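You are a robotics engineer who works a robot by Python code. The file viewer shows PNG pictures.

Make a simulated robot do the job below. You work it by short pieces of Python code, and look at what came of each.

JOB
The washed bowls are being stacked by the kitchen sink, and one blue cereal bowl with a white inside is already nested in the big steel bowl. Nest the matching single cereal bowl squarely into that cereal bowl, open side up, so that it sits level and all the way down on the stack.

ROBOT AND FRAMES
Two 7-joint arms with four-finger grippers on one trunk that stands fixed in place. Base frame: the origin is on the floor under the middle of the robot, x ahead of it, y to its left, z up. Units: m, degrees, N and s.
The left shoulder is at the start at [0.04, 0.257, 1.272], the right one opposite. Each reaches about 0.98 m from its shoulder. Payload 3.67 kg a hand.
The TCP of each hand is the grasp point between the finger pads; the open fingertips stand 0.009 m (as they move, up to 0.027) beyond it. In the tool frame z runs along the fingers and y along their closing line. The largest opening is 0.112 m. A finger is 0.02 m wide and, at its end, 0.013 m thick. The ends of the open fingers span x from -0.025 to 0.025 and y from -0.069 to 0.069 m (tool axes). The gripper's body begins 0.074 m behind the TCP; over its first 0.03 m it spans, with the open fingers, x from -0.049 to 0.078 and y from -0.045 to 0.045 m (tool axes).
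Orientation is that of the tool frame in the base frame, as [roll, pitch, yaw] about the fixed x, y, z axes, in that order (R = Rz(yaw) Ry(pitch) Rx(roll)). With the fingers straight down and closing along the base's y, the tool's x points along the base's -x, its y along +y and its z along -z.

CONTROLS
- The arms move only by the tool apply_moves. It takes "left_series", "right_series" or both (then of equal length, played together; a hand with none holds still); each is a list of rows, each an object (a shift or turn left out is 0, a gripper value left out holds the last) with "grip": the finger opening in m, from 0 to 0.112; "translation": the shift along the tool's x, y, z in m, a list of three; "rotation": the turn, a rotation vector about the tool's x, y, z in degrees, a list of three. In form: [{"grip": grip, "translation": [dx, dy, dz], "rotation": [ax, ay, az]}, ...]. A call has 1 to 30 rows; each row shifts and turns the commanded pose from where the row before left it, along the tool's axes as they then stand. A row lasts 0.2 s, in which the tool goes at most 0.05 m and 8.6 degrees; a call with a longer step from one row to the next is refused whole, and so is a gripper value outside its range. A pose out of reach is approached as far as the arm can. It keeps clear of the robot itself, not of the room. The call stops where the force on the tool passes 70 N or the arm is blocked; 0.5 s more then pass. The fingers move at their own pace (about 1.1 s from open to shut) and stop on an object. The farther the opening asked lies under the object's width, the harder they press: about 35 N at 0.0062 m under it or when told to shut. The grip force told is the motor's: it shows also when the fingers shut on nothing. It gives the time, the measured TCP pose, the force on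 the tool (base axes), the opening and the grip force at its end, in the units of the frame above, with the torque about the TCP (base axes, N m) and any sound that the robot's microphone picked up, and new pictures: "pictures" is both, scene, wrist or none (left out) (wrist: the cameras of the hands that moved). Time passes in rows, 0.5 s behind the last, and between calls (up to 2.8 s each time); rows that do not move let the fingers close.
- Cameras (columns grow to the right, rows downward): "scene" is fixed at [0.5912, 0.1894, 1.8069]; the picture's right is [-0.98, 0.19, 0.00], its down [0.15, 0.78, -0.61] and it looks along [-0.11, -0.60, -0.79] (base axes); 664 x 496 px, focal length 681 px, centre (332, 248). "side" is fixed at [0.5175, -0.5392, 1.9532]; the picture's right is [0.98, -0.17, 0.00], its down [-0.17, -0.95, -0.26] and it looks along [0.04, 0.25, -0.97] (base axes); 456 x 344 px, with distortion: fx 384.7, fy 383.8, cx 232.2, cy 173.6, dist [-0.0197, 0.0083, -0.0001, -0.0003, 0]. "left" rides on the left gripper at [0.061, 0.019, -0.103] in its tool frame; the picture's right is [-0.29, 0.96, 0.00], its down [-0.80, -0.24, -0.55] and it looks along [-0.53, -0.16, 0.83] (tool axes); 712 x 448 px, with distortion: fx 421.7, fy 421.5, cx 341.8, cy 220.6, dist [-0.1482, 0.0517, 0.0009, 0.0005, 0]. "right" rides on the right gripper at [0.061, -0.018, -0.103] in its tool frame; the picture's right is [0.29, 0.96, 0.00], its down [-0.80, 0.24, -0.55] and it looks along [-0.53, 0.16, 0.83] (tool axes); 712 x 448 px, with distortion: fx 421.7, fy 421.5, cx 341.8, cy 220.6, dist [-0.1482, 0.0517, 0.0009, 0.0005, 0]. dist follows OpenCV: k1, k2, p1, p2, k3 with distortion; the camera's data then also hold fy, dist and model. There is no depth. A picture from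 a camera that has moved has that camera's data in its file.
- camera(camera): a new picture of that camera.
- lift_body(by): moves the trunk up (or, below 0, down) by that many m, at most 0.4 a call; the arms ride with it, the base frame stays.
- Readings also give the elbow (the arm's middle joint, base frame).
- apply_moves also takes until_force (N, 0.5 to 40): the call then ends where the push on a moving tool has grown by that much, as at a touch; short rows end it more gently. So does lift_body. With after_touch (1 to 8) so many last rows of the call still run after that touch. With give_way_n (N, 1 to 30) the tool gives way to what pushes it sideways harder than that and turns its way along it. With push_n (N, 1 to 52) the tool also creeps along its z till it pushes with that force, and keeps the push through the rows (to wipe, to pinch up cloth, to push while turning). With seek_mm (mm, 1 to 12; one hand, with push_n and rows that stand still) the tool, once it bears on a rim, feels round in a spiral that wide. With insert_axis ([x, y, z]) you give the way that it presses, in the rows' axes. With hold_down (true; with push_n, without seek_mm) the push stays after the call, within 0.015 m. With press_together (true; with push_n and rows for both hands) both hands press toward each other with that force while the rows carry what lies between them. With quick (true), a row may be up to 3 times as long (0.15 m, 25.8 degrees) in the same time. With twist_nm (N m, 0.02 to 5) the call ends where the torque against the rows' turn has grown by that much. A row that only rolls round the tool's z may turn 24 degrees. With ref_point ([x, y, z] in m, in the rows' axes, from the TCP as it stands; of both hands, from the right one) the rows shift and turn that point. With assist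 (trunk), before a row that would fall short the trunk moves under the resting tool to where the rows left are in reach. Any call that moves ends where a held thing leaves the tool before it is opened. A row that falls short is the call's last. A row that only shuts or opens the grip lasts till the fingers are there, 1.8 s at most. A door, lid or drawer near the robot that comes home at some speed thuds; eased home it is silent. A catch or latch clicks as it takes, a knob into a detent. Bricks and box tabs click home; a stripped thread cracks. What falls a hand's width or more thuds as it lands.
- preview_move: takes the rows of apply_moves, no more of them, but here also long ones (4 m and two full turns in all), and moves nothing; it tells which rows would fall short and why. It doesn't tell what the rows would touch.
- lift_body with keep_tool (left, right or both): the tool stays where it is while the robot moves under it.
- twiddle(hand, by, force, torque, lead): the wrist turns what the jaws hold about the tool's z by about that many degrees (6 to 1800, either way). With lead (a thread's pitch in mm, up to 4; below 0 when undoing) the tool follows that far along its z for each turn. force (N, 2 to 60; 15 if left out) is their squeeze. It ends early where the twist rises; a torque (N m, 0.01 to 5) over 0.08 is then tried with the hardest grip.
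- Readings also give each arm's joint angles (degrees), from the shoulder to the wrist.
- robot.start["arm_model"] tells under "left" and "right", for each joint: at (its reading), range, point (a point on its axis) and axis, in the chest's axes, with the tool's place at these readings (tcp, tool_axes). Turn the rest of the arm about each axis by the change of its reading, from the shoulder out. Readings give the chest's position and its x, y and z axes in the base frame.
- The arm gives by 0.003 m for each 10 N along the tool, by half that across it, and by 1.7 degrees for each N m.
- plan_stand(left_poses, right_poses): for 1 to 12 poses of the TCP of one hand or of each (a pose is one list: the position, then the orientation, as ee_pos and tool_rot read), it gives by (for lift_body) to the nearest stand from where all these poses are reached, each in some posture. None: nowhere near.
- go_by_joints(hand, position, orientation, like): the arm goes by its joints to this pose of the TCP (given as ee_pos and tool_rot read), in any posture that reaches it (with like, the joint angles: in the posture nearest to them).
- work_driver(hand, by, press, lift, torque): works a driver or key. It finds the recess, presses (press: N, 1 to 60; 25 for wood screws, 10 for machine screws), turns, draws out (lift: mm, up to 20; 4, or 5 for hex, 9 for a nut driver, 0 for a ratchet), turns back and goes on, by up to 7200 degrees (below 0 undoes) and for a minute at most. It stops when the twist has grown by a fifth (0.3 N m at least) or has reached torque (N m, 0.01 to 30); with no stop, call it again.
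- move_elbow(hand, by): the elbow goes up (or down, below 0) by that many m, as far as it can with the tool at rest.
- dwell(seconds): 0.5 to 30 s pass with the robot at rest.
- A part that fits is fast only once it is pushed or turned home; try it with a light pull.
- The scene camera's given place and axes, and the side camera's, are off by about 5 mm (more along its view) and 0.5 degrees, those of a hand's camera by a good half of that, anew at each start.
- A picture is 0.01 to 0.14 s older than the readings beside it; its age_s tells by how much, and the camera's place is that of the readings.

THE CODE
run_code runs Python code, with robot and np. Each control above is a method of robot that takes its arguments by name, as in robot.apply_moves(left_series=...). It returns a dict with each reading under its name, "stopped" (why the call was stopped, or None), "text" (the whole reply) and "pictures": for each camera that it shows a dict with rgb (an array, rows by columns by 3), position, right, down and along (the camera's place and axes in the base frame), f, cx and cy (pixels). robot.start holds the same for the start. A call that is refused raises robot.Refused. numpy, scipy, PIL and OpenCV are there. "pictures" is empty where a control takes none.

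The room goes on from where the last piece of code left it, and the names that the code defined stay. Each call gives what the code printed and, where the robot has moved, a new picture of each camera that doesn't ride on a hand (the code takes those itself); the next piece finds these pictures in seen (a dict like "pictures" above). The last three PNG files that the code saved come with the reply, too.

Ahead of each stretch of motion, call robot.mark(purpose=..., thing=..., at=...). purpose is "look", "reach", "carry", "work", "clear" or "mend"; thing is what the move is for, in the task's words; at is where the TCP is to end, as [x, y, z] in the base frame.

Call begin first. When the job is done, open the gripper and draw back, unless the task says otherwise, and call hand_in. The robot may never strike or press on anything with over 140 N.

Request:
begin()

```text
The code runs in /workdir/runs/start0.
t: 0.0
left_ee_pos: [0.3523, -0.0075, 1.2748]
left_tool_rot: [179.9, 0.0, 180.0]
left_ft_force: [-0.6, -0.7, -0.1]
left_moment: [-0.01, -0.01, 0.0]
left_gripper_width: 0.1121
left_grip_force: 0.0
left_joint angles: [99.8, 22.7, -65.9, 114.8, -69.0, 110.7, -82.1]
left_elbow: [0.3725, 0.3674, 1.3414]
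right_ee_pos: [0.3544, -0.3654, 1.2874]
right_tool_rot: [-179.9, 0.0, 180.0]
right_ft_force: [0.6, 0.4, 0.2]
right_moment: [0.01, -0.01, 0.05]
right_gripper_width: 0.112
right_grip_force: 0.1
right_joint angles: [16.8, 109.0, 14.5, 125.7, 124.2, -103.2, 39.3]
right_elbow: [0.0361, -0.5891, 1.3959]
trunk travel left (down, up): [-0.393, 0.121]
chest position: [0.0044, -0.0022, 1.275]
chest axes: [[1.0, -0.0002, -0.0034], [0.0002, 1.0, 0.0016], [0.0034, -0.0016, 1.0]]
at 0 s; pictures: scene, side
```

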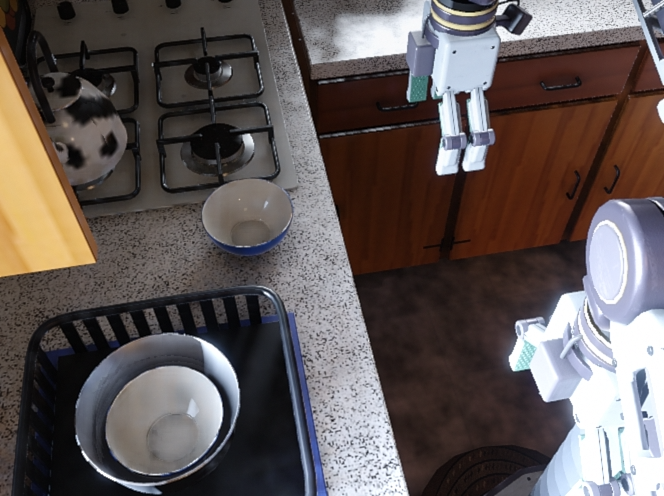

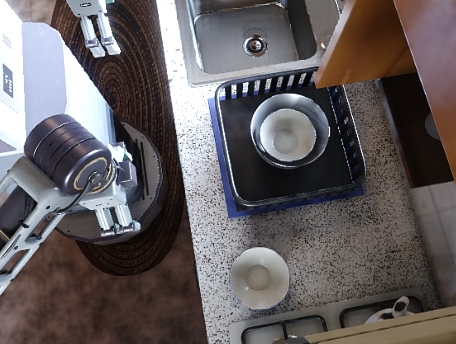

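```python
from PIL import Image
import cv2
print(robot.start.keys())
P=robot.start['pictures']
for k,p in P.items():
    print(k,{a:b for a,b in p.items() if a!='rgb'})
print(robot.start['arm_model'])
def crop(p,box,s,name):
    im=Image.fromarray(p['rgb']).crop(box); im=im.resize((im.width*s,im.height*s),Image.BICUBIC); im.save(name)
crop(P['scene'],(0,160,340,496),3,'a.png')
crop(P['side'],(190,50,390,330),4,'b.png')
pl=robot.camera(camera='left')['pictures']['left']
pr=robot.camera(camera='right')['pictures']['right']
Image.fromarray(np.vstack([pl['rgb'],pr['rgb']])).save('c.png')
for p in (pl,pr): print({a:b for a,b in p.items() if a!='rgb'})
```

```text
dict_keys(['stopped', 'text', 't', 'left_ee_pos', 'left_tool_rot', 'left_ft_force', 'left_moment', 'left_gripper_width', 'left_grip_force', 'left_joint angles', 'left_elbow', 'right_ee_pos', 'right_tool_rot', 'right_ft_force', 'right_moment', 'right_gripper_width', 'right_grip_force', 'right_joint angles', 'right_elbow', 'trunk travel left (down, up)', 'chest position', 'chest axes', 'pictures', 'arm_model'])
scene {'position': array([0.5912, 0.1894, 1.8069]), 'right': array([-0.9824,  0.1869,  0.    ]), 'down': array([ 0.1477,  0.7766, -0.6125]), 'along': array([-0.1145, -0.6017, -0.7905]), 'f': 681.4, 'cx': 332.0, 'cy': 248.0, 'age_s': 0.023}
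right {'position': array([ 0.2926, -0.3838,  1.3906]), 'right': array([-0.288 ,  0.9576,  0.0023]), 'down': array([0.7969, 0.2384, 0.5551]), 'along': array([ 0.531 ,  0.1616, -0.8318]), 'f': 421.7, 'cx': 341.8, 'cy': 220.6, 'fy': 421.5, 'dist': array([-0.1482,  0.0517,  0.0009,  0.0005,  0.    ]), 'model': 'radial', 'age_s': 0.031}
left {'position': array([0.291 , 0.0117, 1.3777]), 'right': array([ 2.897e-01,  9.571e-01, -2.000e-04]), 'down': array([ 0.7977, -0.2413,  0.5528]), 'along': array([ 0.529 , -0.1603, -0.8334]), 'f': 421.7, 'cx': 341.8, 'cy': 220.6, 'fy': 421.5, 'dist': array([-0.1482,  0.0517,  0.0009,  0.0005,  0.    ]), 'model': 'radial', 'age_s': 0.025}
side {'position': array([ 0.5175, -0.5392,  1.9532]), 'right': array([ 0.9846, -0.175 ,  0.    ]), 'down': array([-0.1691, -0.9515, -0.257 ]), 'along': array([ 0.045 ,  0.2531, -0.9664]), 'f': 384.7, 'cx': 232.2, 'cy': 173.6, 'fy': 383.8, 'dist': array([-0.0197,  0.0083, -0.0001, -0.0003,  0.    ]), 'model': 'radial', 'age_s': 0.026}
{'left': {'at': [99.82, 22.71, -65.94, 114.84, -69.04, 110.66, -82.1], 'range': [[-66.0, 170.0], [-23.0, 147.0], [-147.0, 147.0], [2.0, 144.0], [-164.0, 164.0], [-115.0, 115.0], [-172.0, 172.0]], 'point': [[0.0357, 0.1831, -0.0033], [0.0357, 0.2585, -0.0034], [0.1315, 0.2993, 0.0135], [0.364, 0.3671, 0.0678], [0.3776, 0.2486, 0.1241], [0.3421, -0.003, 0.2203], [0.3424, -0.0031, 0.1653]], 'axis': [[0.0, -1.0, 0.0016], [-0.1739, 0.0016, 0.9848], [-0.9084, -0.3862, -0.1598], [0.3137, -0.3775, -0.8712], [0.1309, 0.926, -0.3541], [0.9904, -0.1378, 0.0058], [-0.0056, 0.0022, 1.0]], 'slides': [False, False, False, False, False, False, False], 'tcp': [0.3433, -0.0035, -0.0012], 'tool_axes': [[-1.0, 0.0004, -0.0056], [0.0004, 1.0, -0.0022], [0.0056, -0.0022, -1.0]]}, 'right': {'at': [16.82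, 108.97, 14.52, 125.67, 124.18, -103.24, 39.35], 'range': [[-66.0, 170.0], [-23.0, 147.0], [-147.0, 147.0], [2.0, 144.0], [-164.0, 164.0], [-115.0, 115.0], [-172.0, 172.0]], 'point': [[0.0357, -0.1791, -0.0027], [0.0357, -0.2545, -0.0026], [0.0257, -0.3542, 0.0304], [0.03, -0.5841, 0.1237], [0.1397, -0.5284, 0.1712], [0.3437, -0.3604, 0.2342], [0.3441, -0.3606, 0.1792]], 'axis': [[0.0, -1.0, 0.0016], [-0.9562, -0.0005, -0.2926], [-0.0951, -0.9452, 0.3123], [-0.5076, 0.3159, 0.8016], [0.7511, 0.618, 0.2321], [0.6343, -0.773, 0.0055], [0.0059, -0.0023, -1.0]], 'slides': [False, False, False, False, False, False, False], 'tcp': [0.3451, -0.361, 0.0127], 'tool_axes': [[-1.0, -0.0004, -0.0059], [-0.0004, 1.0, -0.0023], [0.0059, -0.0023, -1.0]]}}
{'position': array([0.291 , 0.0117, 1.3777]), 'right': array([ 2.897e-01,  9.571e-01, -2.000e-04]), 'down': array([ 0.7977, -0.2413,  0.5528]), 'along': array([ 0.529 , -0.1603, -0.8334]), 'f': 421.7, 'cx': 341.8, 'cy': 220.6, 'fy': 421.5, 'dist': array([-0.1482,  0.0517,  0.0009,  0.0005,  0.    ]), 'model': 'radial', 'age_s': 0.025}
{'position': array([ 0.2926, -0.3838,  1.3906]), 'right': array([-0.288 ,  0.9576,  0.0023]), 'down': array([0.7969, 0.2384, 0.5551]), 'along': array([ 0.531 ,  0.1616, -0.8318]), 'f': 421.7, 'cx': 341.8, 'cy': 220.6, 'fy': 421.5, 'dist': array([-0.1482,  0.0517,  0.0009,  0.0005,  0.    ]), 'model': 'radial', 'age_s': 0.031}
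at 0 s; pictures: a.png, b.png, c.png
```

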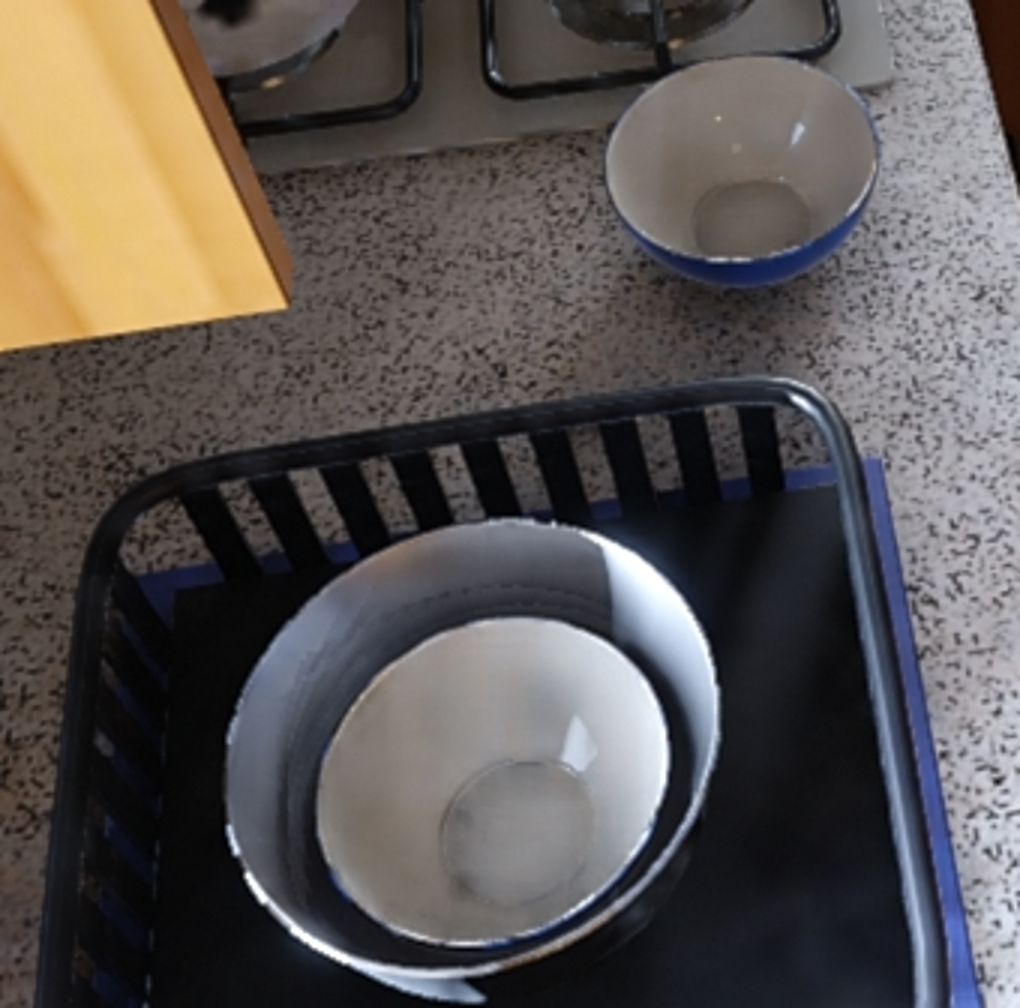

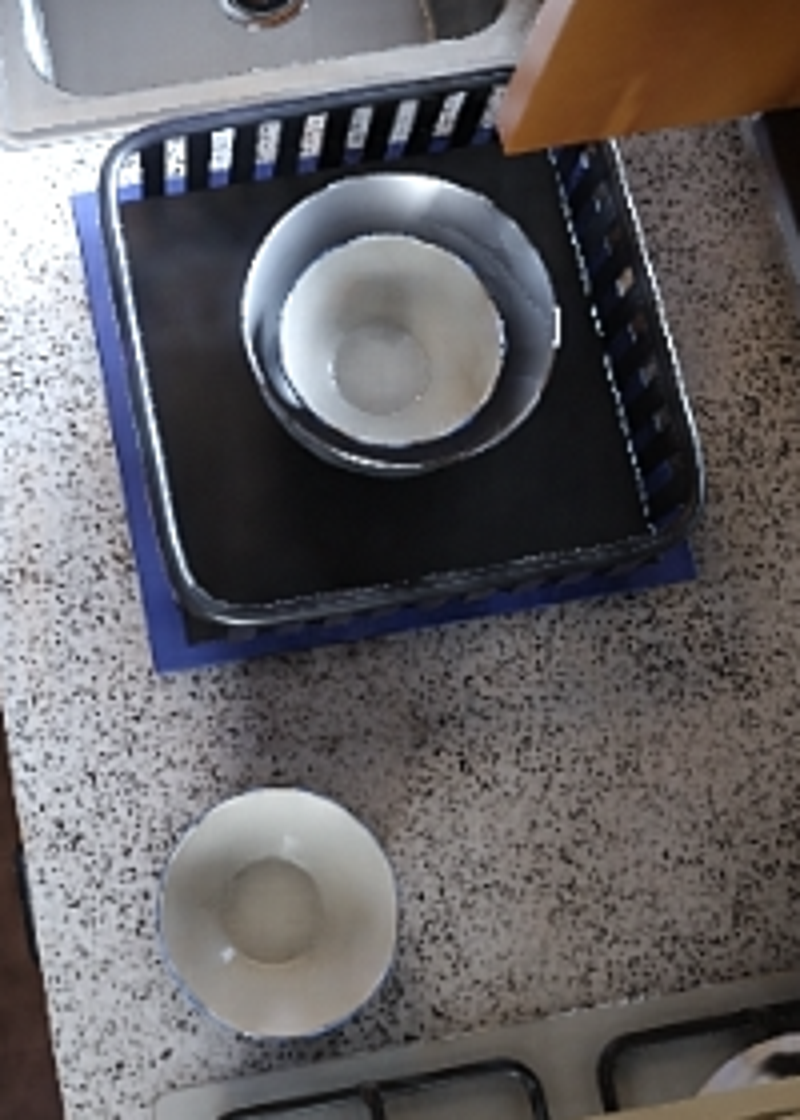

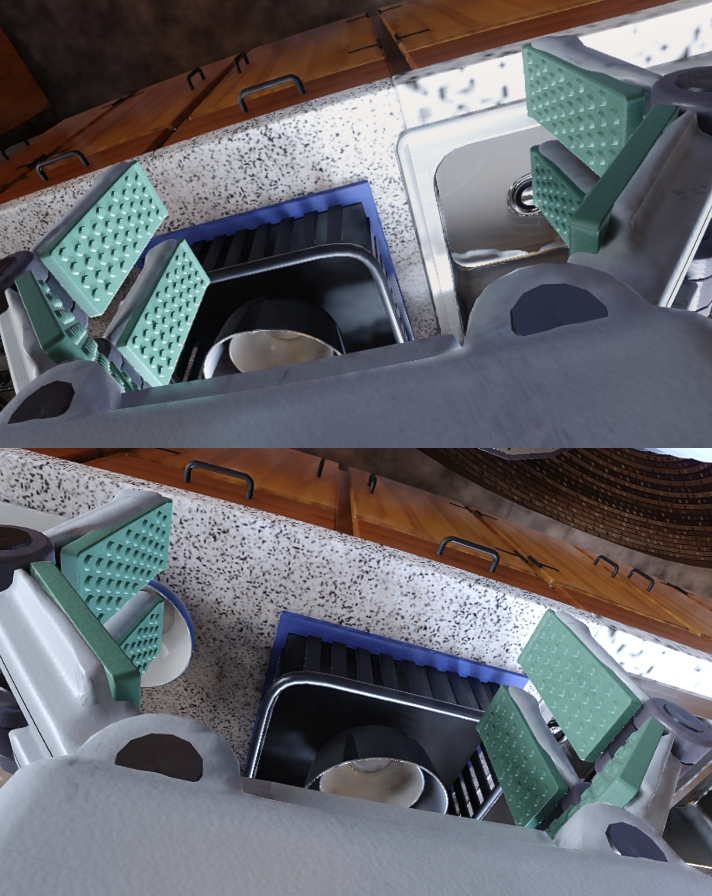

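```python
from scipy.optimize import least_squares
from scipy.spatial.transform import Rotation as Rot
from scipy.ndimage import map_coordinates, gaussian_filter
def K(p): return np.array([[p['f'],0,p['cx']],[0,p.get('fy',p['f']),p['cy']],[0,0,1.]])
def D(p): return np.array(p.get('dist',np.zeros(5)),float)
def Rc(p): return np.array([p['right'],p['down'],p['along']],float)
def proj(p,X):
    X=np.atleast_2d(X); c=(X-p['position'])@Rc(p).T
    return cv2.projectPoints(c.reshape(-1,1,3),np.zeros(3),np.zeros(3),K(p),D(p))[0].reshape(-1,2)
def rays(p,uv):
    uv=np.array(uv,float).reshape(-1,1,2)
    n=cv2.undistortPointsIter(uv,K(p),D(p),None,None,(3,50,1e-9)).reshape(-1,2)
    d=np.c_[n,np.ones(len(n))]@Rc(p); return d/np.linalg.norm(d,axis=1)[:,None]
def onz(p,uv,z):
    d=rays(p,uv); return p['position']+d*((z-p['position'][2])/d[:,2])[:,None]
def tri(obs):
    A=np.zeros((3,3));b=np.zeros(3)
    for p,uv in obs:
        d=rays(p,uv)[0];M=np.eye(3)-np.outer(d,d);A+=M;b+=M@p['position']
    X=np.linalg.solve(A,b); return X,[np.round(proj(p,X)[0]-uv,1) for p,uv in obs]
sc,sd=P['scene'],P['side']
A=lambda pts:(np.array(pts)+.5)/3-.5+[0,160]
B=lambda pts:(np.array(pts)+.5)/4-.5+[190,50]
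rim={'single':(A([(606,165),(640,95),(700,62),(760,55),(830,75),(877,140),(855,205),(800,248),(730,262),(660,245),(620,208)]),B([(160,910),(190,828),(280,787),(365,825),(399,910),(365,1000),(285,1038),(200,1005)])),
'nest':(A([(318,810),(345,715),(420,645),(520,617),(610,648),(668,755),(640,850),(560,922),(460,945),(370,922),(330,870)]),B([(281,340),(310,268),(390,234),(470,265),(503,340),(470,418),(395,446),(315,415)])),
'steel':(A([(226,790),(260,665),(360,565),(500,520),(610,540),(690,610),(718,710),(690,820),(600,920),(460,975),(330,950),(250,880)]),B([(241,320),(285,215),(395,172),(510,215),(558,320),(515,425),(400,471),(290,430)])),
'sbot':(A([(695,220),(715,192),(755,180),(795,193),(810,220)]),B([(221,910),(272,857),(323,910),(272,964)])),
'nbot':(A([(442,840),(470,780),(525,761),(578,780),(595,825),(565,885),(510,905),(460,885)]),B([(333,368),(381,322),(430,368),(381,414)]))}
def fitc(obs,x0):
    def f(x):
        return np.concatenate([np.linalg.norm(onz(p,uv,x[2])[:,:2]-x[:2],axis=1)-x[3] for p,uv in obs])
    r=least_squares(f,x0); return r.x,np.std(r.fun)
for k,(a,b) in rim.items():
    x0=np.r_[onz(sd,b,1.0).mean(0),.07]
    x,e=fitc([(sc,a),(sd,b)],x0); print(k,x.round(4),round(e,4))
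    for p,uv in ((sc,a),(sd,b)):
        W=onz(p,uv,x[2])[:,:2]; r=least_squares(lambda y:np.linalg.norm(W-y[:2],axis=1)-y[2],x[[0,1,3]]); print('   ',r.x.round(4),np.std(r.fun).round(4))
print('mat corner',tri([(sc,A([(880,459)])[0]),(sd,B([(157,672)])[0])]))
print('stove corner',tri([(sc,A([(893,84)])[0]),(sd,B([(155,1100)])[0])]))
print('rack corner',tri([(sc,A([(812,400)])[0]),(sd,B([(198,605)])[0])]))
crop(sc,(0,0,664,496),2,'a.png');crop(sd,(0,0,456,344),3,'b.png')
```

```text
single [ 0.588  -0.5552  0.9619  0.0746] 0.0026
    [ 0.5912 -0.5554  0.074 ] 0.0006
    [ 0.5839 -0.5548  0.0751] 0.0006
nest [ 0.7313 -0.205   0.9879  0.0744] 0.0024
    [ 0.734  -0.2051  0.0737] 0.0007
    [ 0.7277 -0.2047  0.0749] 0.0008
steel [ 0.7306 -0.2059  1.0282  0.1008] 0.0031
    [ 0.7335 -0.2061  0.0995] 0.0004
    [ 0.7262 -0.2055  0.1026] 0.0012
sbot [ 0.5799 -0.5535  0.9534  0.0337] 0.0109
    [-114.4101 -567.976   578.9835] 0.0113
    [ 0.5798 -0.5543  0.0323] 0.0003
nbot [ 0.7323 -0.2046  0.9278  0.0342] 0.002
    [ 0.7343 -0.2048  0.034 ] 0.0006
    [ 0.7284 -0.2043  0.0344] 0.0001
mat corner (array([ 0.53974293, -0.385789  ,  0.90018197]), [array([ 2.7, -0.2]), array([ 1.5, -0.2])])
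stove corner (array([ 0.4901199 , -0.66011976,  0.88670983]), [array([ 2.2, -0.2]), array([ 1.6, -0.2])])
rack corner (array([ 0.57124759, -0.36261301,  0.99767609]), [array([ 3.2, -0.2]), array([ 1.8, -0.2])])
at 0 s; pictures: a.png, b.png
```

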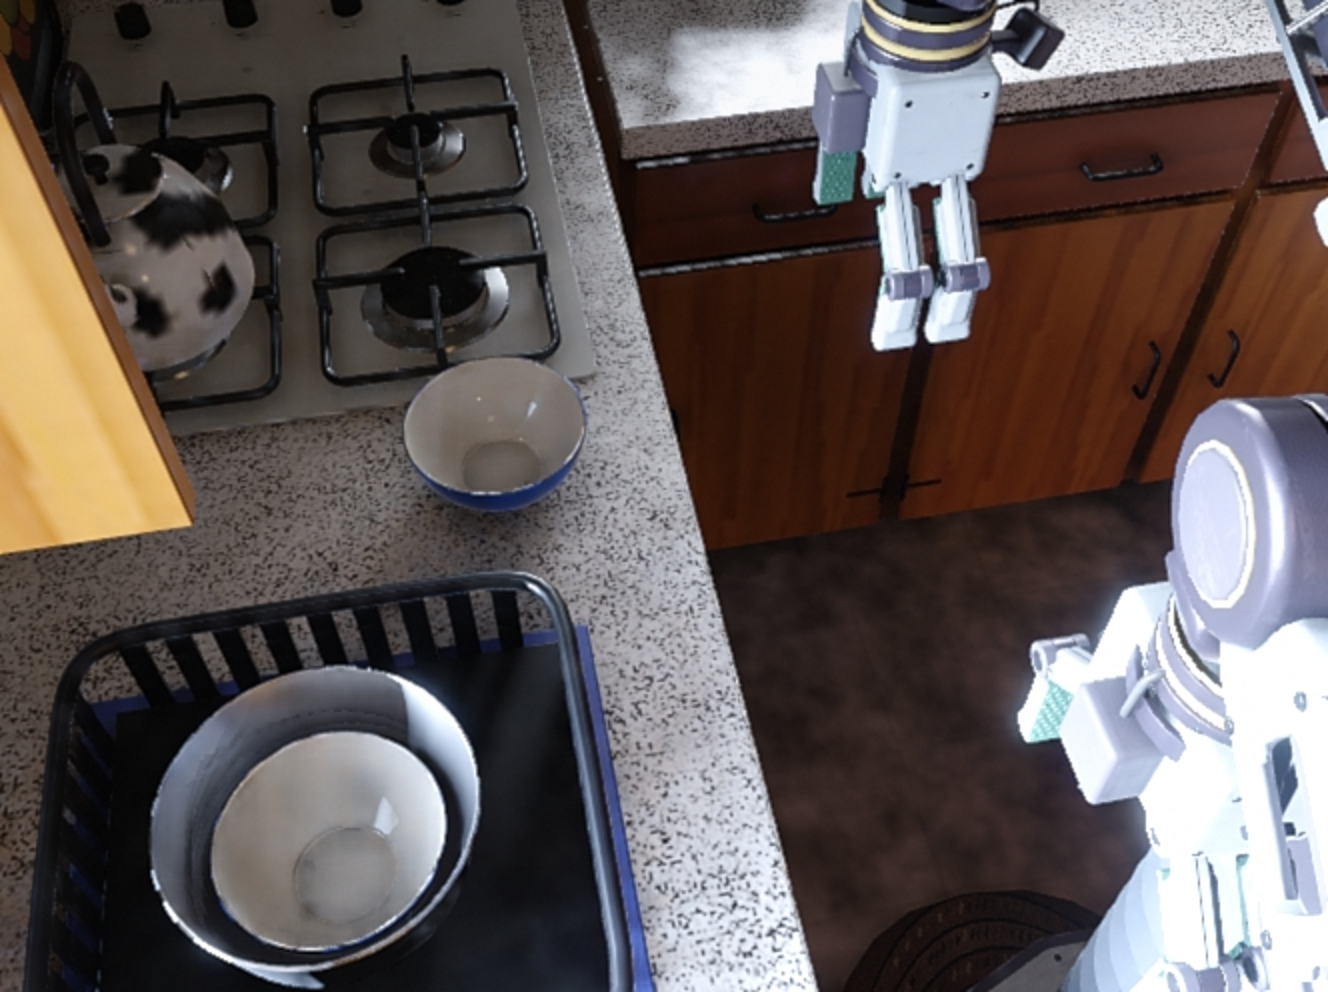

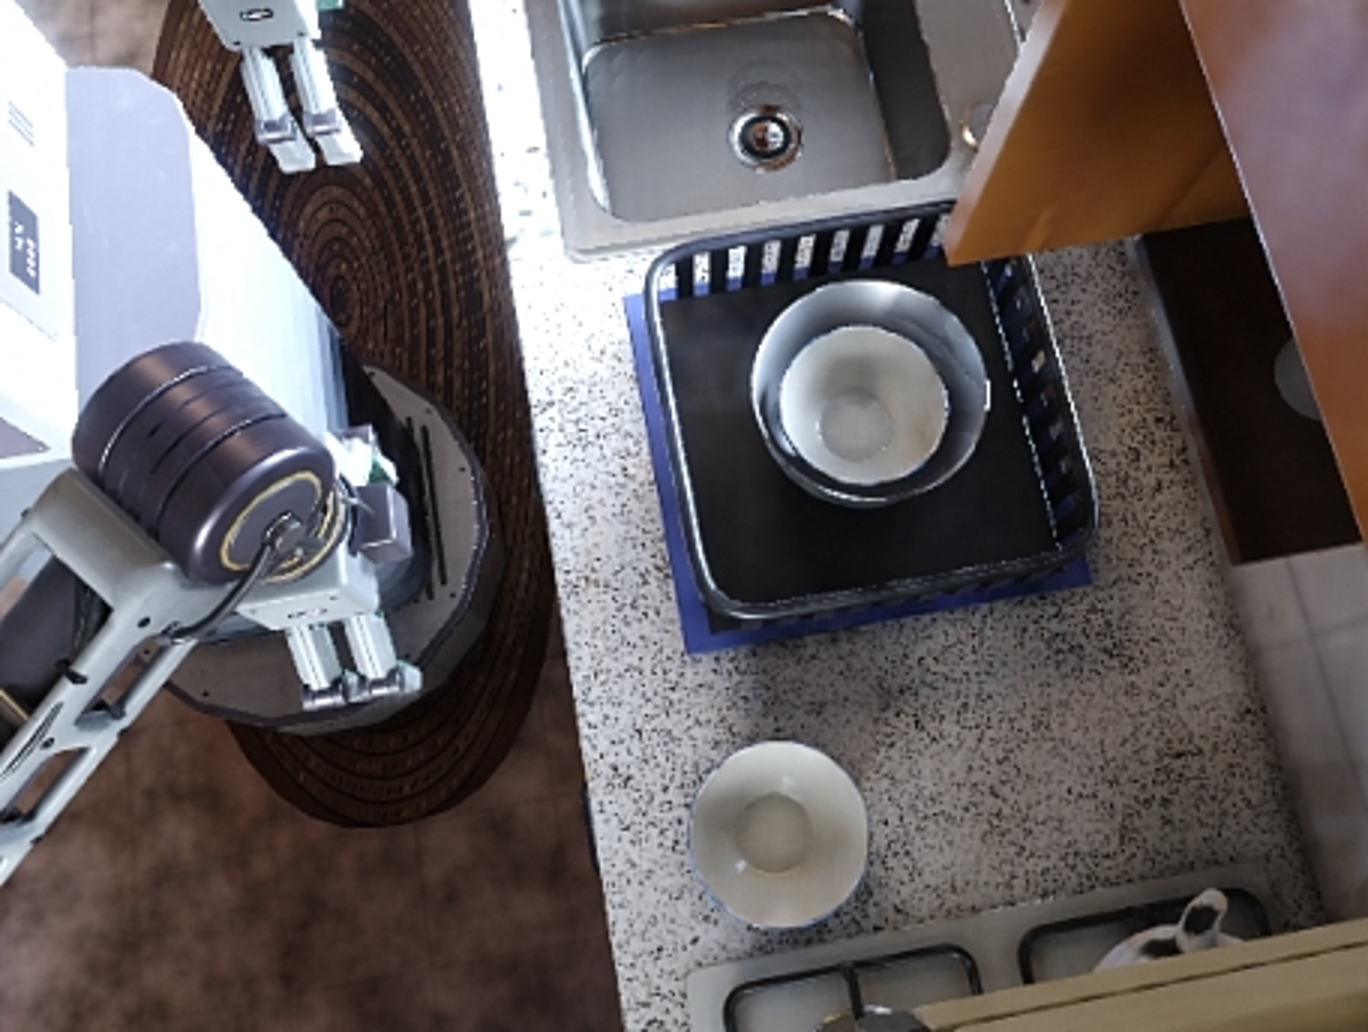

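```python
print('panel',tri([(sc,np.array([98,252])),(sd,np.array([316,88]))]))
crop(pr,(0,20,240,320),4,'a.png'); crop(pr,(460,140,712,420),4,'b.png'); crop(sc,(190,168,306,268),9,'c.png')
```

```text
panel (array([ 0.73260675, -0.23204671,  1.30042205]), [array([1.4, 0.1]), array([ 0.7, -0.2])])
at 0 s; pictures: a.png, b.png, c.png
```

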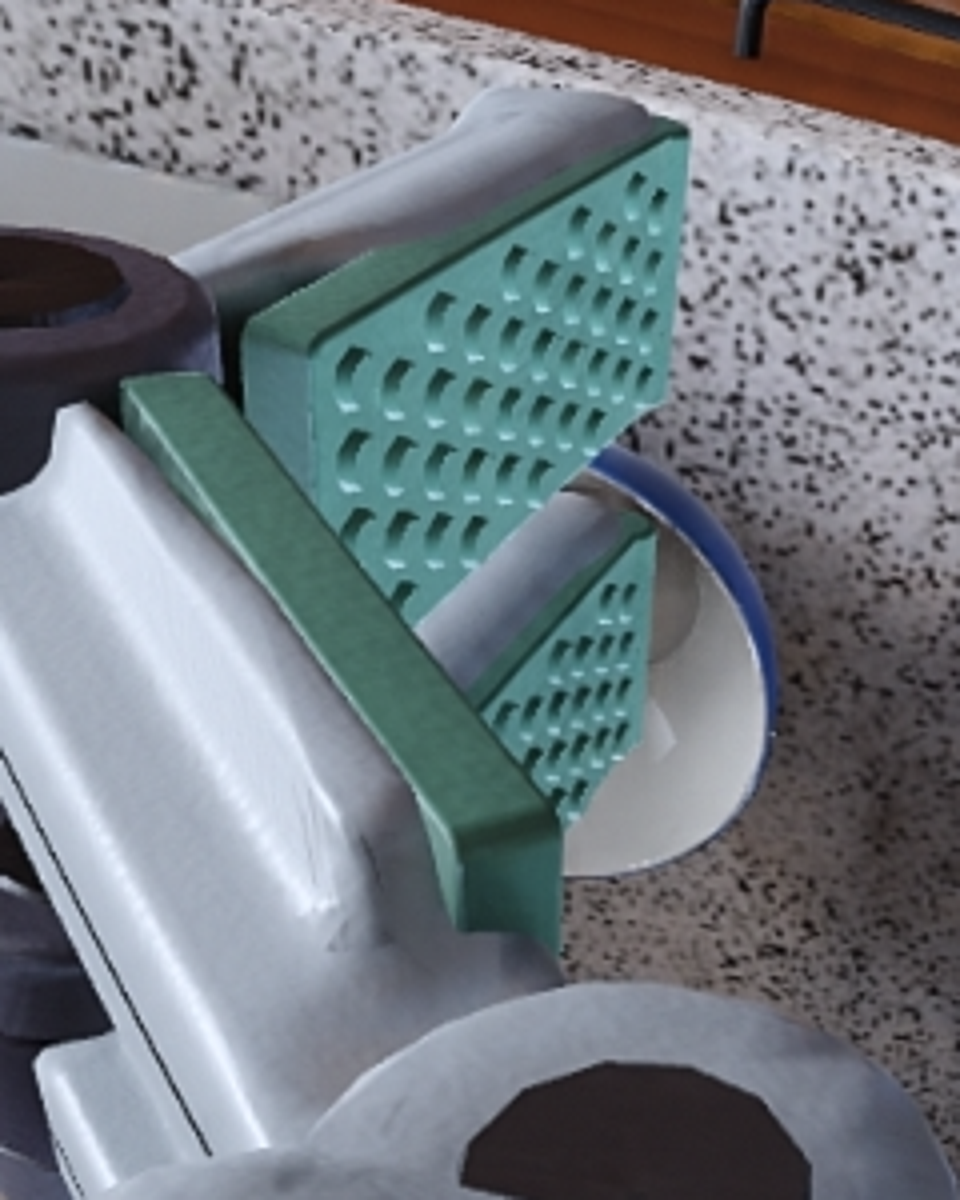

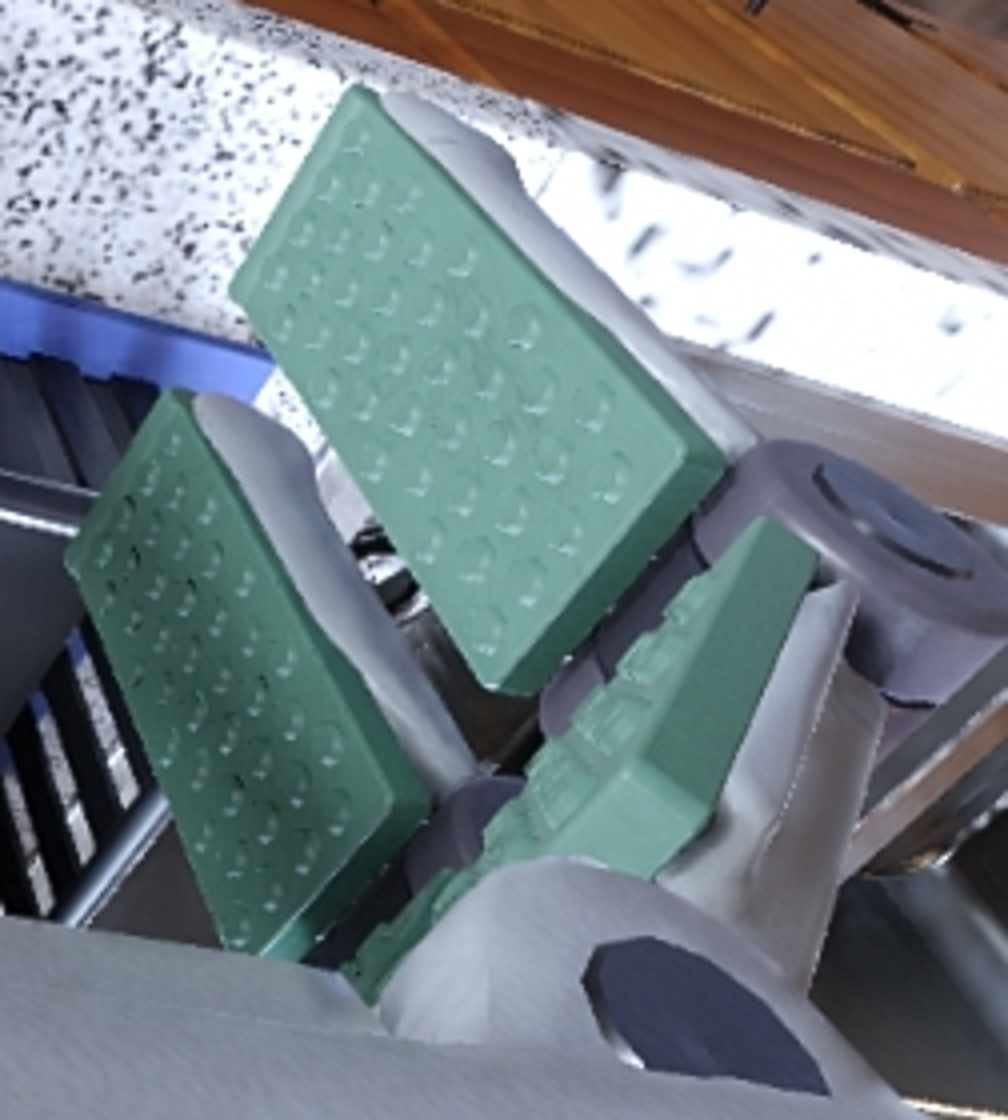

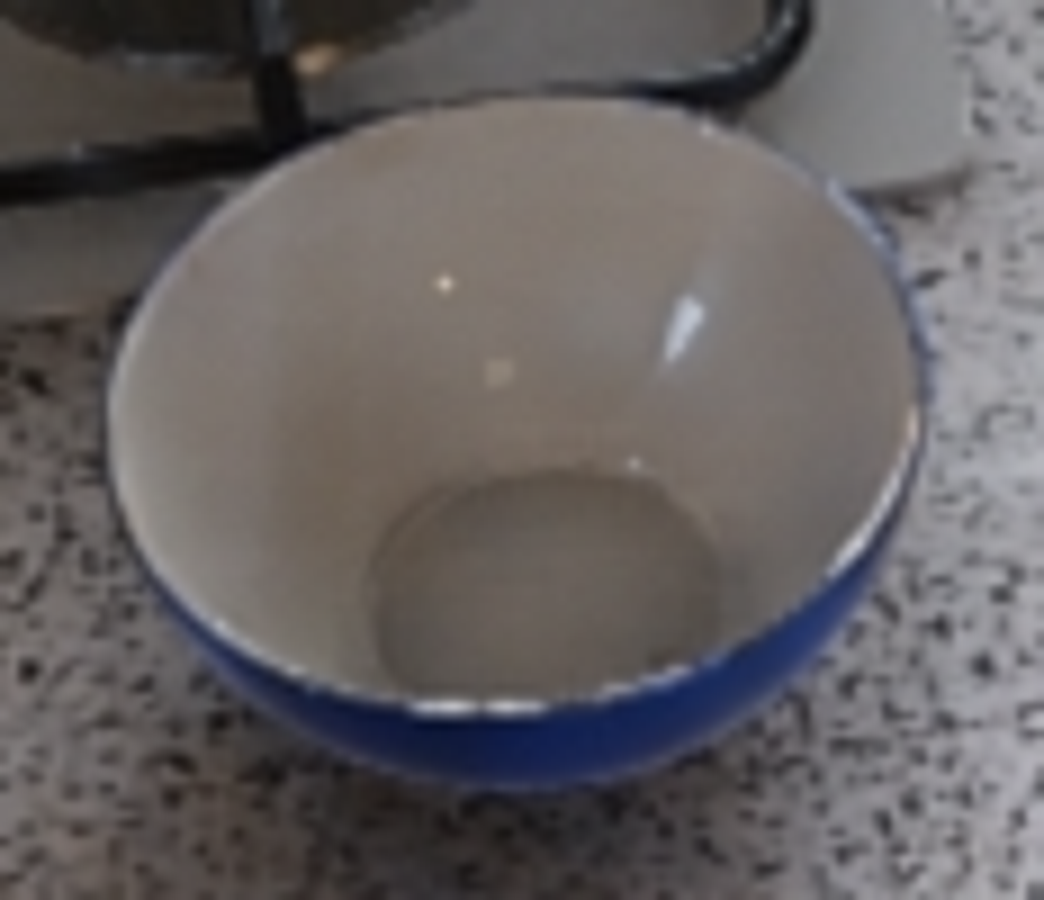

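```python
def pose(r,h='right'): return np.array(r[h+'_ee_pos'],float),Rot.from_euler('xyz',r[h+'_tool_rot'],degrees=True).as_matrix()
p0,R0=pose(robot.start)
def rect(p,o,u,v,ur,vr,res,name=None,grid=0.01):
    us=np.arange(ur[0],ur[1],res);vs=np.arange(vr[0],vr[1],res)
    U,V=np.meshgrid(us,vs);X=o+U[...,None]*u+V[...,None]*v
    c=(X.reshape(-1,3)-p['position'])@Rc(p).T;x=c[:,0]/c[:,2];y=c[:,1]/c[:,2];r2=x*x+y*y;k=D(p);g=1+k[0]*r2+k[1]*r2*r2
    xx=x*g+2*k[2]*x*y+k[3]*(r2+2*x*x);yy=y*g+k[2]*(r2+2*y*y)+2*k[3]*x*y
    im=cv2.remap(p['rgb'],(xx*p['f']+p['cx']).reshape(U.shape).astype('f4'),(yy*p.get('fy',p['f'])+p['cy']).reshape(U.shape).astype('f4'),cv2.INTER_CUBIC)
    if grid:
        for a in np.arange(np.ceil(ur[0]/grid)*grid,ur[1],grid):
            i=int(round((a-ur[0])/res));cv2.line(im,(i,0),(i,im.shape[0]),(255,255,0),1);cv2.putText(im,'%d'%round(a*1000),(i+2,12),0,.4,(255,0,0))
        for a in np.arange(np.ceil(vr[0]/grid)*grid,vr[1],grid):
            i=int(round((a-vr[0])/res));cv2.line(im,(0,i),(im.shape[1],i),(255,255,0),1);cv2.putText(im,'%d'%round(a*1000),(2,i-2),0,.4,(255,0,0))
    if name: Image.fromarray(im).save(name)
    return im
rect(pr,p0+R0[:,0]*.025,R0[:,1],R0[:,2],(-.09,.09),(-.08,.03),.00015,'a.png')
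# bowl silhouette -> rays in (r,z)
C=lambda pts:(np.array(pts)+.5)/9-.5+[190,168]
rimC=C([(106,420),(135,305),(225,200),(350,130),(540,93),(700,115),(830,180),(910,290),(927,400),(875,535),(720,660),(500,714),(320,690),(210,630),(130,520)])
W=onz(sc,rimC,.962)[:,:2]; r=least_squares(lambda y:np.linalg.norm(W-y[:2],axis=1)-y[2],[.59,-.55,.07]);print(r.x,np.std(r.fun))
cc=r.x[:2]
sil=C([(150,580),(200,650),(260,708),(340,758),(420,782),(500,792),(600,782),(700,742),(780,680),(840,610),(885,540)])
for dz in np.arange(0,.075,.005):
    W=onz(sc,sil,.962-dz)[:,:2]; print(round(dz,3),(np.linalg.norm(W-cc,axis=1)*1000).round(1))
```

```text
[ 0.59100612 -0.55511808  0.07464492] 0.0003698561270349529
0.0 [76.3 79.2 83.2 87.7 90.1 91.7 91.9 89.1 84.2 79.6 76.7]
0.005 [75.  77.  80.3 84.4 86.4 87.9 88.1 85.4 80.8 76.7 74.5]
0.01 [73.9 75.  77.6 81.  82.7 84.1 84.2 81.7 77.4 73.9 72.5]
0.015 [73.  73.1 74.9 77.7 79.1 80.3 80.3 78.  74.1 71.2 70.7]
0.02 [72.4 71.4 72.4 74.5 75.5 76.5 76.5 74.3 70.9 68.7 69.1]
0.025 [72.1 69.9 70.  71.4 72.  72.7 72.6 70.7 67.7 66.3 67.7]
0.03 [72.  68.6 67.7 68.4 68.5 68.9 68.8 67.  64.7 64.1 66.5]
0.035 [72.1 67.6 65.7 65.4 65.  65.2 64.9 63.4 61.7 62.1 65.5]
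0.04 [72.5 66.8 63.8 62.6 61.5 61.4 61.1 59.9 58.8 60.2 64.8]
0.045 [73.1 66.2 62.1 59.8 58.2 57.7 57.2 56.3 56.1 58.6 64.4]
0.05 [74.  65.9 60.7 57.3 54.9 54.  53.4 52.9 53.5 57.3 64.2]
0.055 [75.  65.9 59.5 54.9 51.7 50.2 49.5 49.5 51.1 56.2 64.3]
0.06 [76.4 66.1 58.5 52.6 48.6 46.6 45.7 46.1 49.  55.4 64.7]
0.065 [77.9 66.6 57.8 50.6 45.6 42.9 41.8 42.9 47.  54.8 65.3]
0.07 [79.6 67.3 57.4 48.8 42.7 39.3 38.  39.8 45.3 54.6 66.2]
at 0 s; pictures: a.png
```

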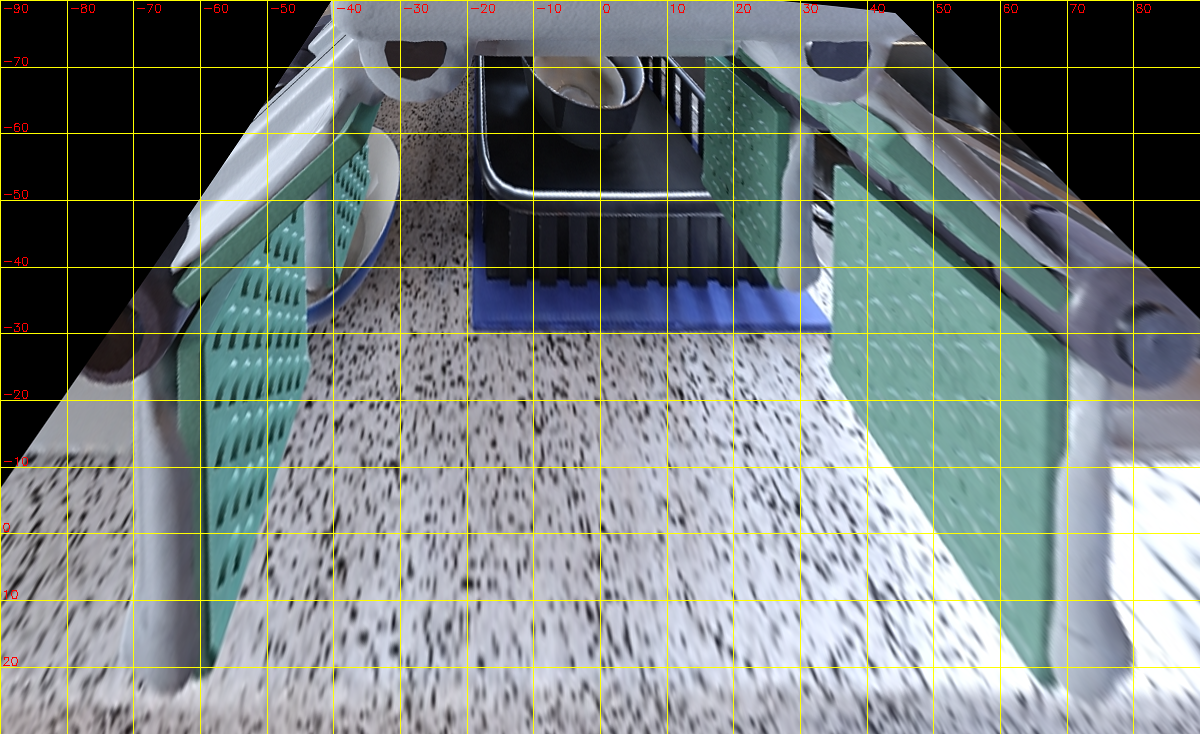

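```python
Fa=lambda pts:(np.array(pts)+.5)/4-.5+[0,20]
Fb=lambda pts:(np.array(pts)+.5)/4-.5+[460,140]
uv=np.vstack([Fa([(688,135),(665,403),(310,352),(655,533),(641,745)]),Fb([(352,88),(230,292),(688,455),(490,688),(166,392),(65,558),(393,805)])])
camT=dict(pr); camT['position']=R0.T@(pr['position']-p0)
for k in('right','down','along'): camT[k]=R0.T@pr[k]
def adj(p,dp,dr):
    q=dict(p);q['position']=p['position']+dp;M=Rot.from_rotvec(dr).as_matrix()
    for k in('right','down','along'): q[k]=M@p[k]
    return q
def f(x):
    xo,xi,zt,zb,h=x[6:]
    X=np.array([(xo,-h,zt),(xi,-h,zt),(xo,-h,zb),(-xi,-h,zt),(-xo,-h,zt),(xo,h,zt),(xi,h,zt),(xo,h,zb),(xi,h,zb),(-xi,h,zt),(-xo,h,zt),(-xi,h,zb)])
    return np.r_[(proj(adj(camT,x[:3],x[3:6]),X)-uv).ravel()/1.0,x[:3]/.003,x[3:6]/.005,(xo-.0245)/.001,(xi-.005)/.001,(zt-.0085)/.001,(h-.056)/.0005]
r=least_squares(f,np.r_[np.zeros(6),.025,.005,.009,-.036,.056],x_scale=.001);print(r.x.round(4),r.fun.round(1))
hc=r.x[:6].copy()
def Rg(tilt):
    t=np.radians(tilt); z=np.array([np.sin(t),0,-np.cos(t)]);x=np.array([0,1.,0]);return np.c_[x,np.cross(z,x),z]
def rows_from(p,R,poses,grips=None):
    out=[]
    for i,(q,S) in enumerate(poses):
        d={'translation':(R.T@(q-p)).tolist(),'rotation':Rot.from_matrix(R.T@S).as_rotvec(degrees=True).tolist()}
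        if grips is not None: d['grip']=float(grips[i] if np.ndim(grips) else grips)
        out.append(d);p,R=q,S
    return out
def ease(n,a=.25):
    t=(np.arange(n)+.5)/n; v=np.minimum(1,np.minimum(t,1-t)/a); return np.cumsum(v)/v.sum()
def bez(ctrl,s):
    from math import comb
    ctrl=np.array(ctrl);n=len(ctrl)-1;t=np.linspace(0,1,500)
    X=sum(comb(n,i)*(t**i*(1-t)**(n-i))[:,None]*ctrl[i] for i in range(n+1))
    L=np.r_[0,np.cumsum(np.linalg.norm(np.diff(X,axis=0),axis=1))]
    return np.c_[[np.interp(s*L[-1],L,X[:,k]) for k in range(3)]].T
def path(ctrl,Ra,Rb,n,a=.25):
    s=ease(n,a);X=bez(ctrl,s);w=Rot.from_matrix(Ra.T@Rb).as_rotvec()
    return [(X[i],Ra@Rot.from_rotvec(w*s[i]).as_matrix()) for i in range(n)]
G=Rg(18)
rimpt=np.array([.588-.070,-.555,.963])
pre=rimpt-G[:,2]*(.027+.045)
ps=path([p0,np.array([.44,-.54,1.19]),pre],R0,G,16)
rows=rows_from(p0,R0,ps,np.linspace(.107,.036,16))
print(pre,robot.preview_move(right_series=rows)['text'])
eul=lambda R:Rot.from_matrix(R).as_euler('xyz',degrees=True).tolist()
allp=[(pre,G),(rimpt-G[:,2]*.012,G),(np.array([.52,-.54,1.13]),G),(np.array([.657,-.205,1.13]),G),(np.array([.657,-.205,1.01]),G)]
print(robot.preview_move(right_series=rows_from(p0,R0,allp))['text'])
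print(robot.plan_stand(right_poses=[list(q)+eul(S) for q,S in allp]))
```

```text
[-0.0045 -0.0003 -0.0013  0.0035  0.0077  0.0089  0.0245  0.0053  0.0086
 -0.0371  0.056 ] [-0.9 -0.6 -1.2 -0.9  2.7  1.  -1.2 -0.6 -1.1 -0.5 -0.5 -1.2  0.2 -0.8
 -0.3 -1.4 -0.5  2.2  1.1 -0.2  1.1  0.1 -0.5  2.  -1.5 -0.1 -0.4  0.7
  1.5  1.8  0.   0.3  0.1  0.1]
[ 0.49575078 -0.555       1.03147607] every row is in reach
every row is in reach
{'stopped': None, 'text': 'by: 0.0', 'by': 0.0, 'pictures': {}}
at 0 s; pictures: scene, side
```

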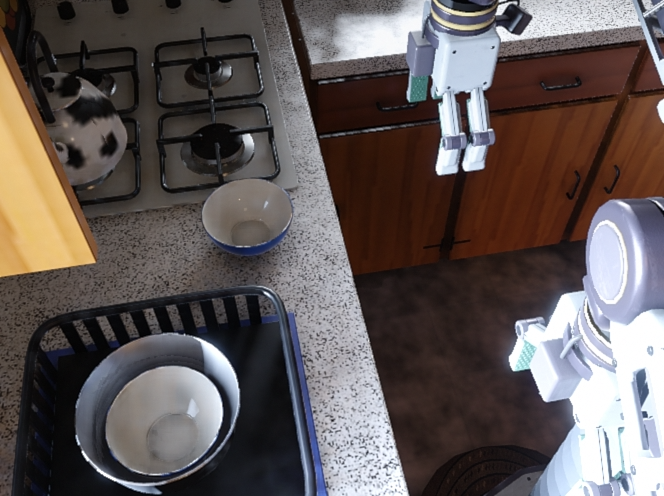

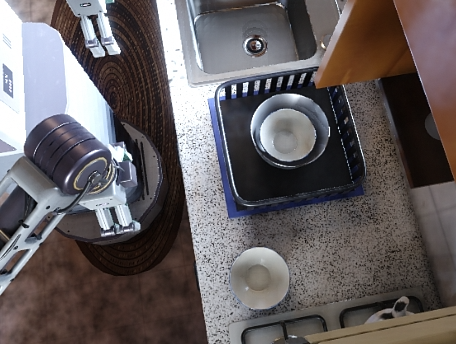

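```python
def show(r):
    print('stopped',r['stopped'],'t',r['t'])
    for k in('ee_pos','tool_rot','ft_force','moment','gripper_width','grip_force','joint angles','elbow'): print(' ',k,r['right_'+k])
    print(r['text'][:300].split('\n')[0], '|', r['text'].split('\n')[-1])
def hcam(r,p=None):
    p=p or r['pictures']['right'];q,R=pose(r);c=adj(camT,hc[:3],hc[3:]);c['rgb']=p['rgb']
    c['position']=q+R@c['position']
    for k in('right','down','along'): c[k]=R@c[k]
    return c
def circ(x,n=90,nrm=None):
    a=np.linspace(0,2*np.pi,n,endpoint=False);X=np.c_[x[3]*np.cos(a),x[3]*np.sin(a),0*a]
    if len(x)>4: X=Rot.from_rotvec([x[4],x[5],0]).apply(X)
    return X+np.array(x[:3])
def over(p,cs,name,s=2,box=None):
    box=box or (0,0,p['rgb'].shape[1],p['rgb'].shape[0])
    im=Image.fromarray(p['rgb']).crop(box);im=np.array(im.resize((im.width*s,im.height*s),Image.BICUBIC))
    for c,col in zip(cs,[(255,0,0),(0,255,0),(255,255,0),(255,0,255),(0,255,255)]):
        for u in proj(p,circ(c)):
            if np.abs(u).max()<3000: cv2.circle(im,tuple(np.round((u-box[:2]+.5)*s-.5).astype(int).tolist()),1,col,-1)
    Image.fromarray(im).save(name)
robot.mark(purpose='reach',thing='single cereal bowl',at=pre.tolist())
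r1=robot.apply_moves(right_series=rows,pictures='both');show(r1)
h1=hcam(r1)
over(h1,[[.588,-.555,.962,.0746]],'a.png')
crop(r1['pictures']['scene'],(190,60,400,280),5,'b.png')
```

```text
stopped None t 4.2
  ee_pos [0.4944, -0.5535, 1.0293]
  tool_rot [161.9, 0.0, 89.9]
  ft_force [-0.3, -0.8, -0.2]
  moment [0.03, 0.0, 0.01]
  gripper_width 0.0354
  grip_force 0.1
  joint angles [24.0, 103.7, -36.6, 110.4, 93.2, -56.9, 104.4]
  elbow [0.0342, -0.6021, 1.3403]
t: 4.2 | chest axes: [[1.0, 0.0, -0.0036], [0.0, 1.0, 0.0021], [0.0036, -0.0021, 1.0]]
at 4 s; pictures: scene, side, a.png, b.png
```

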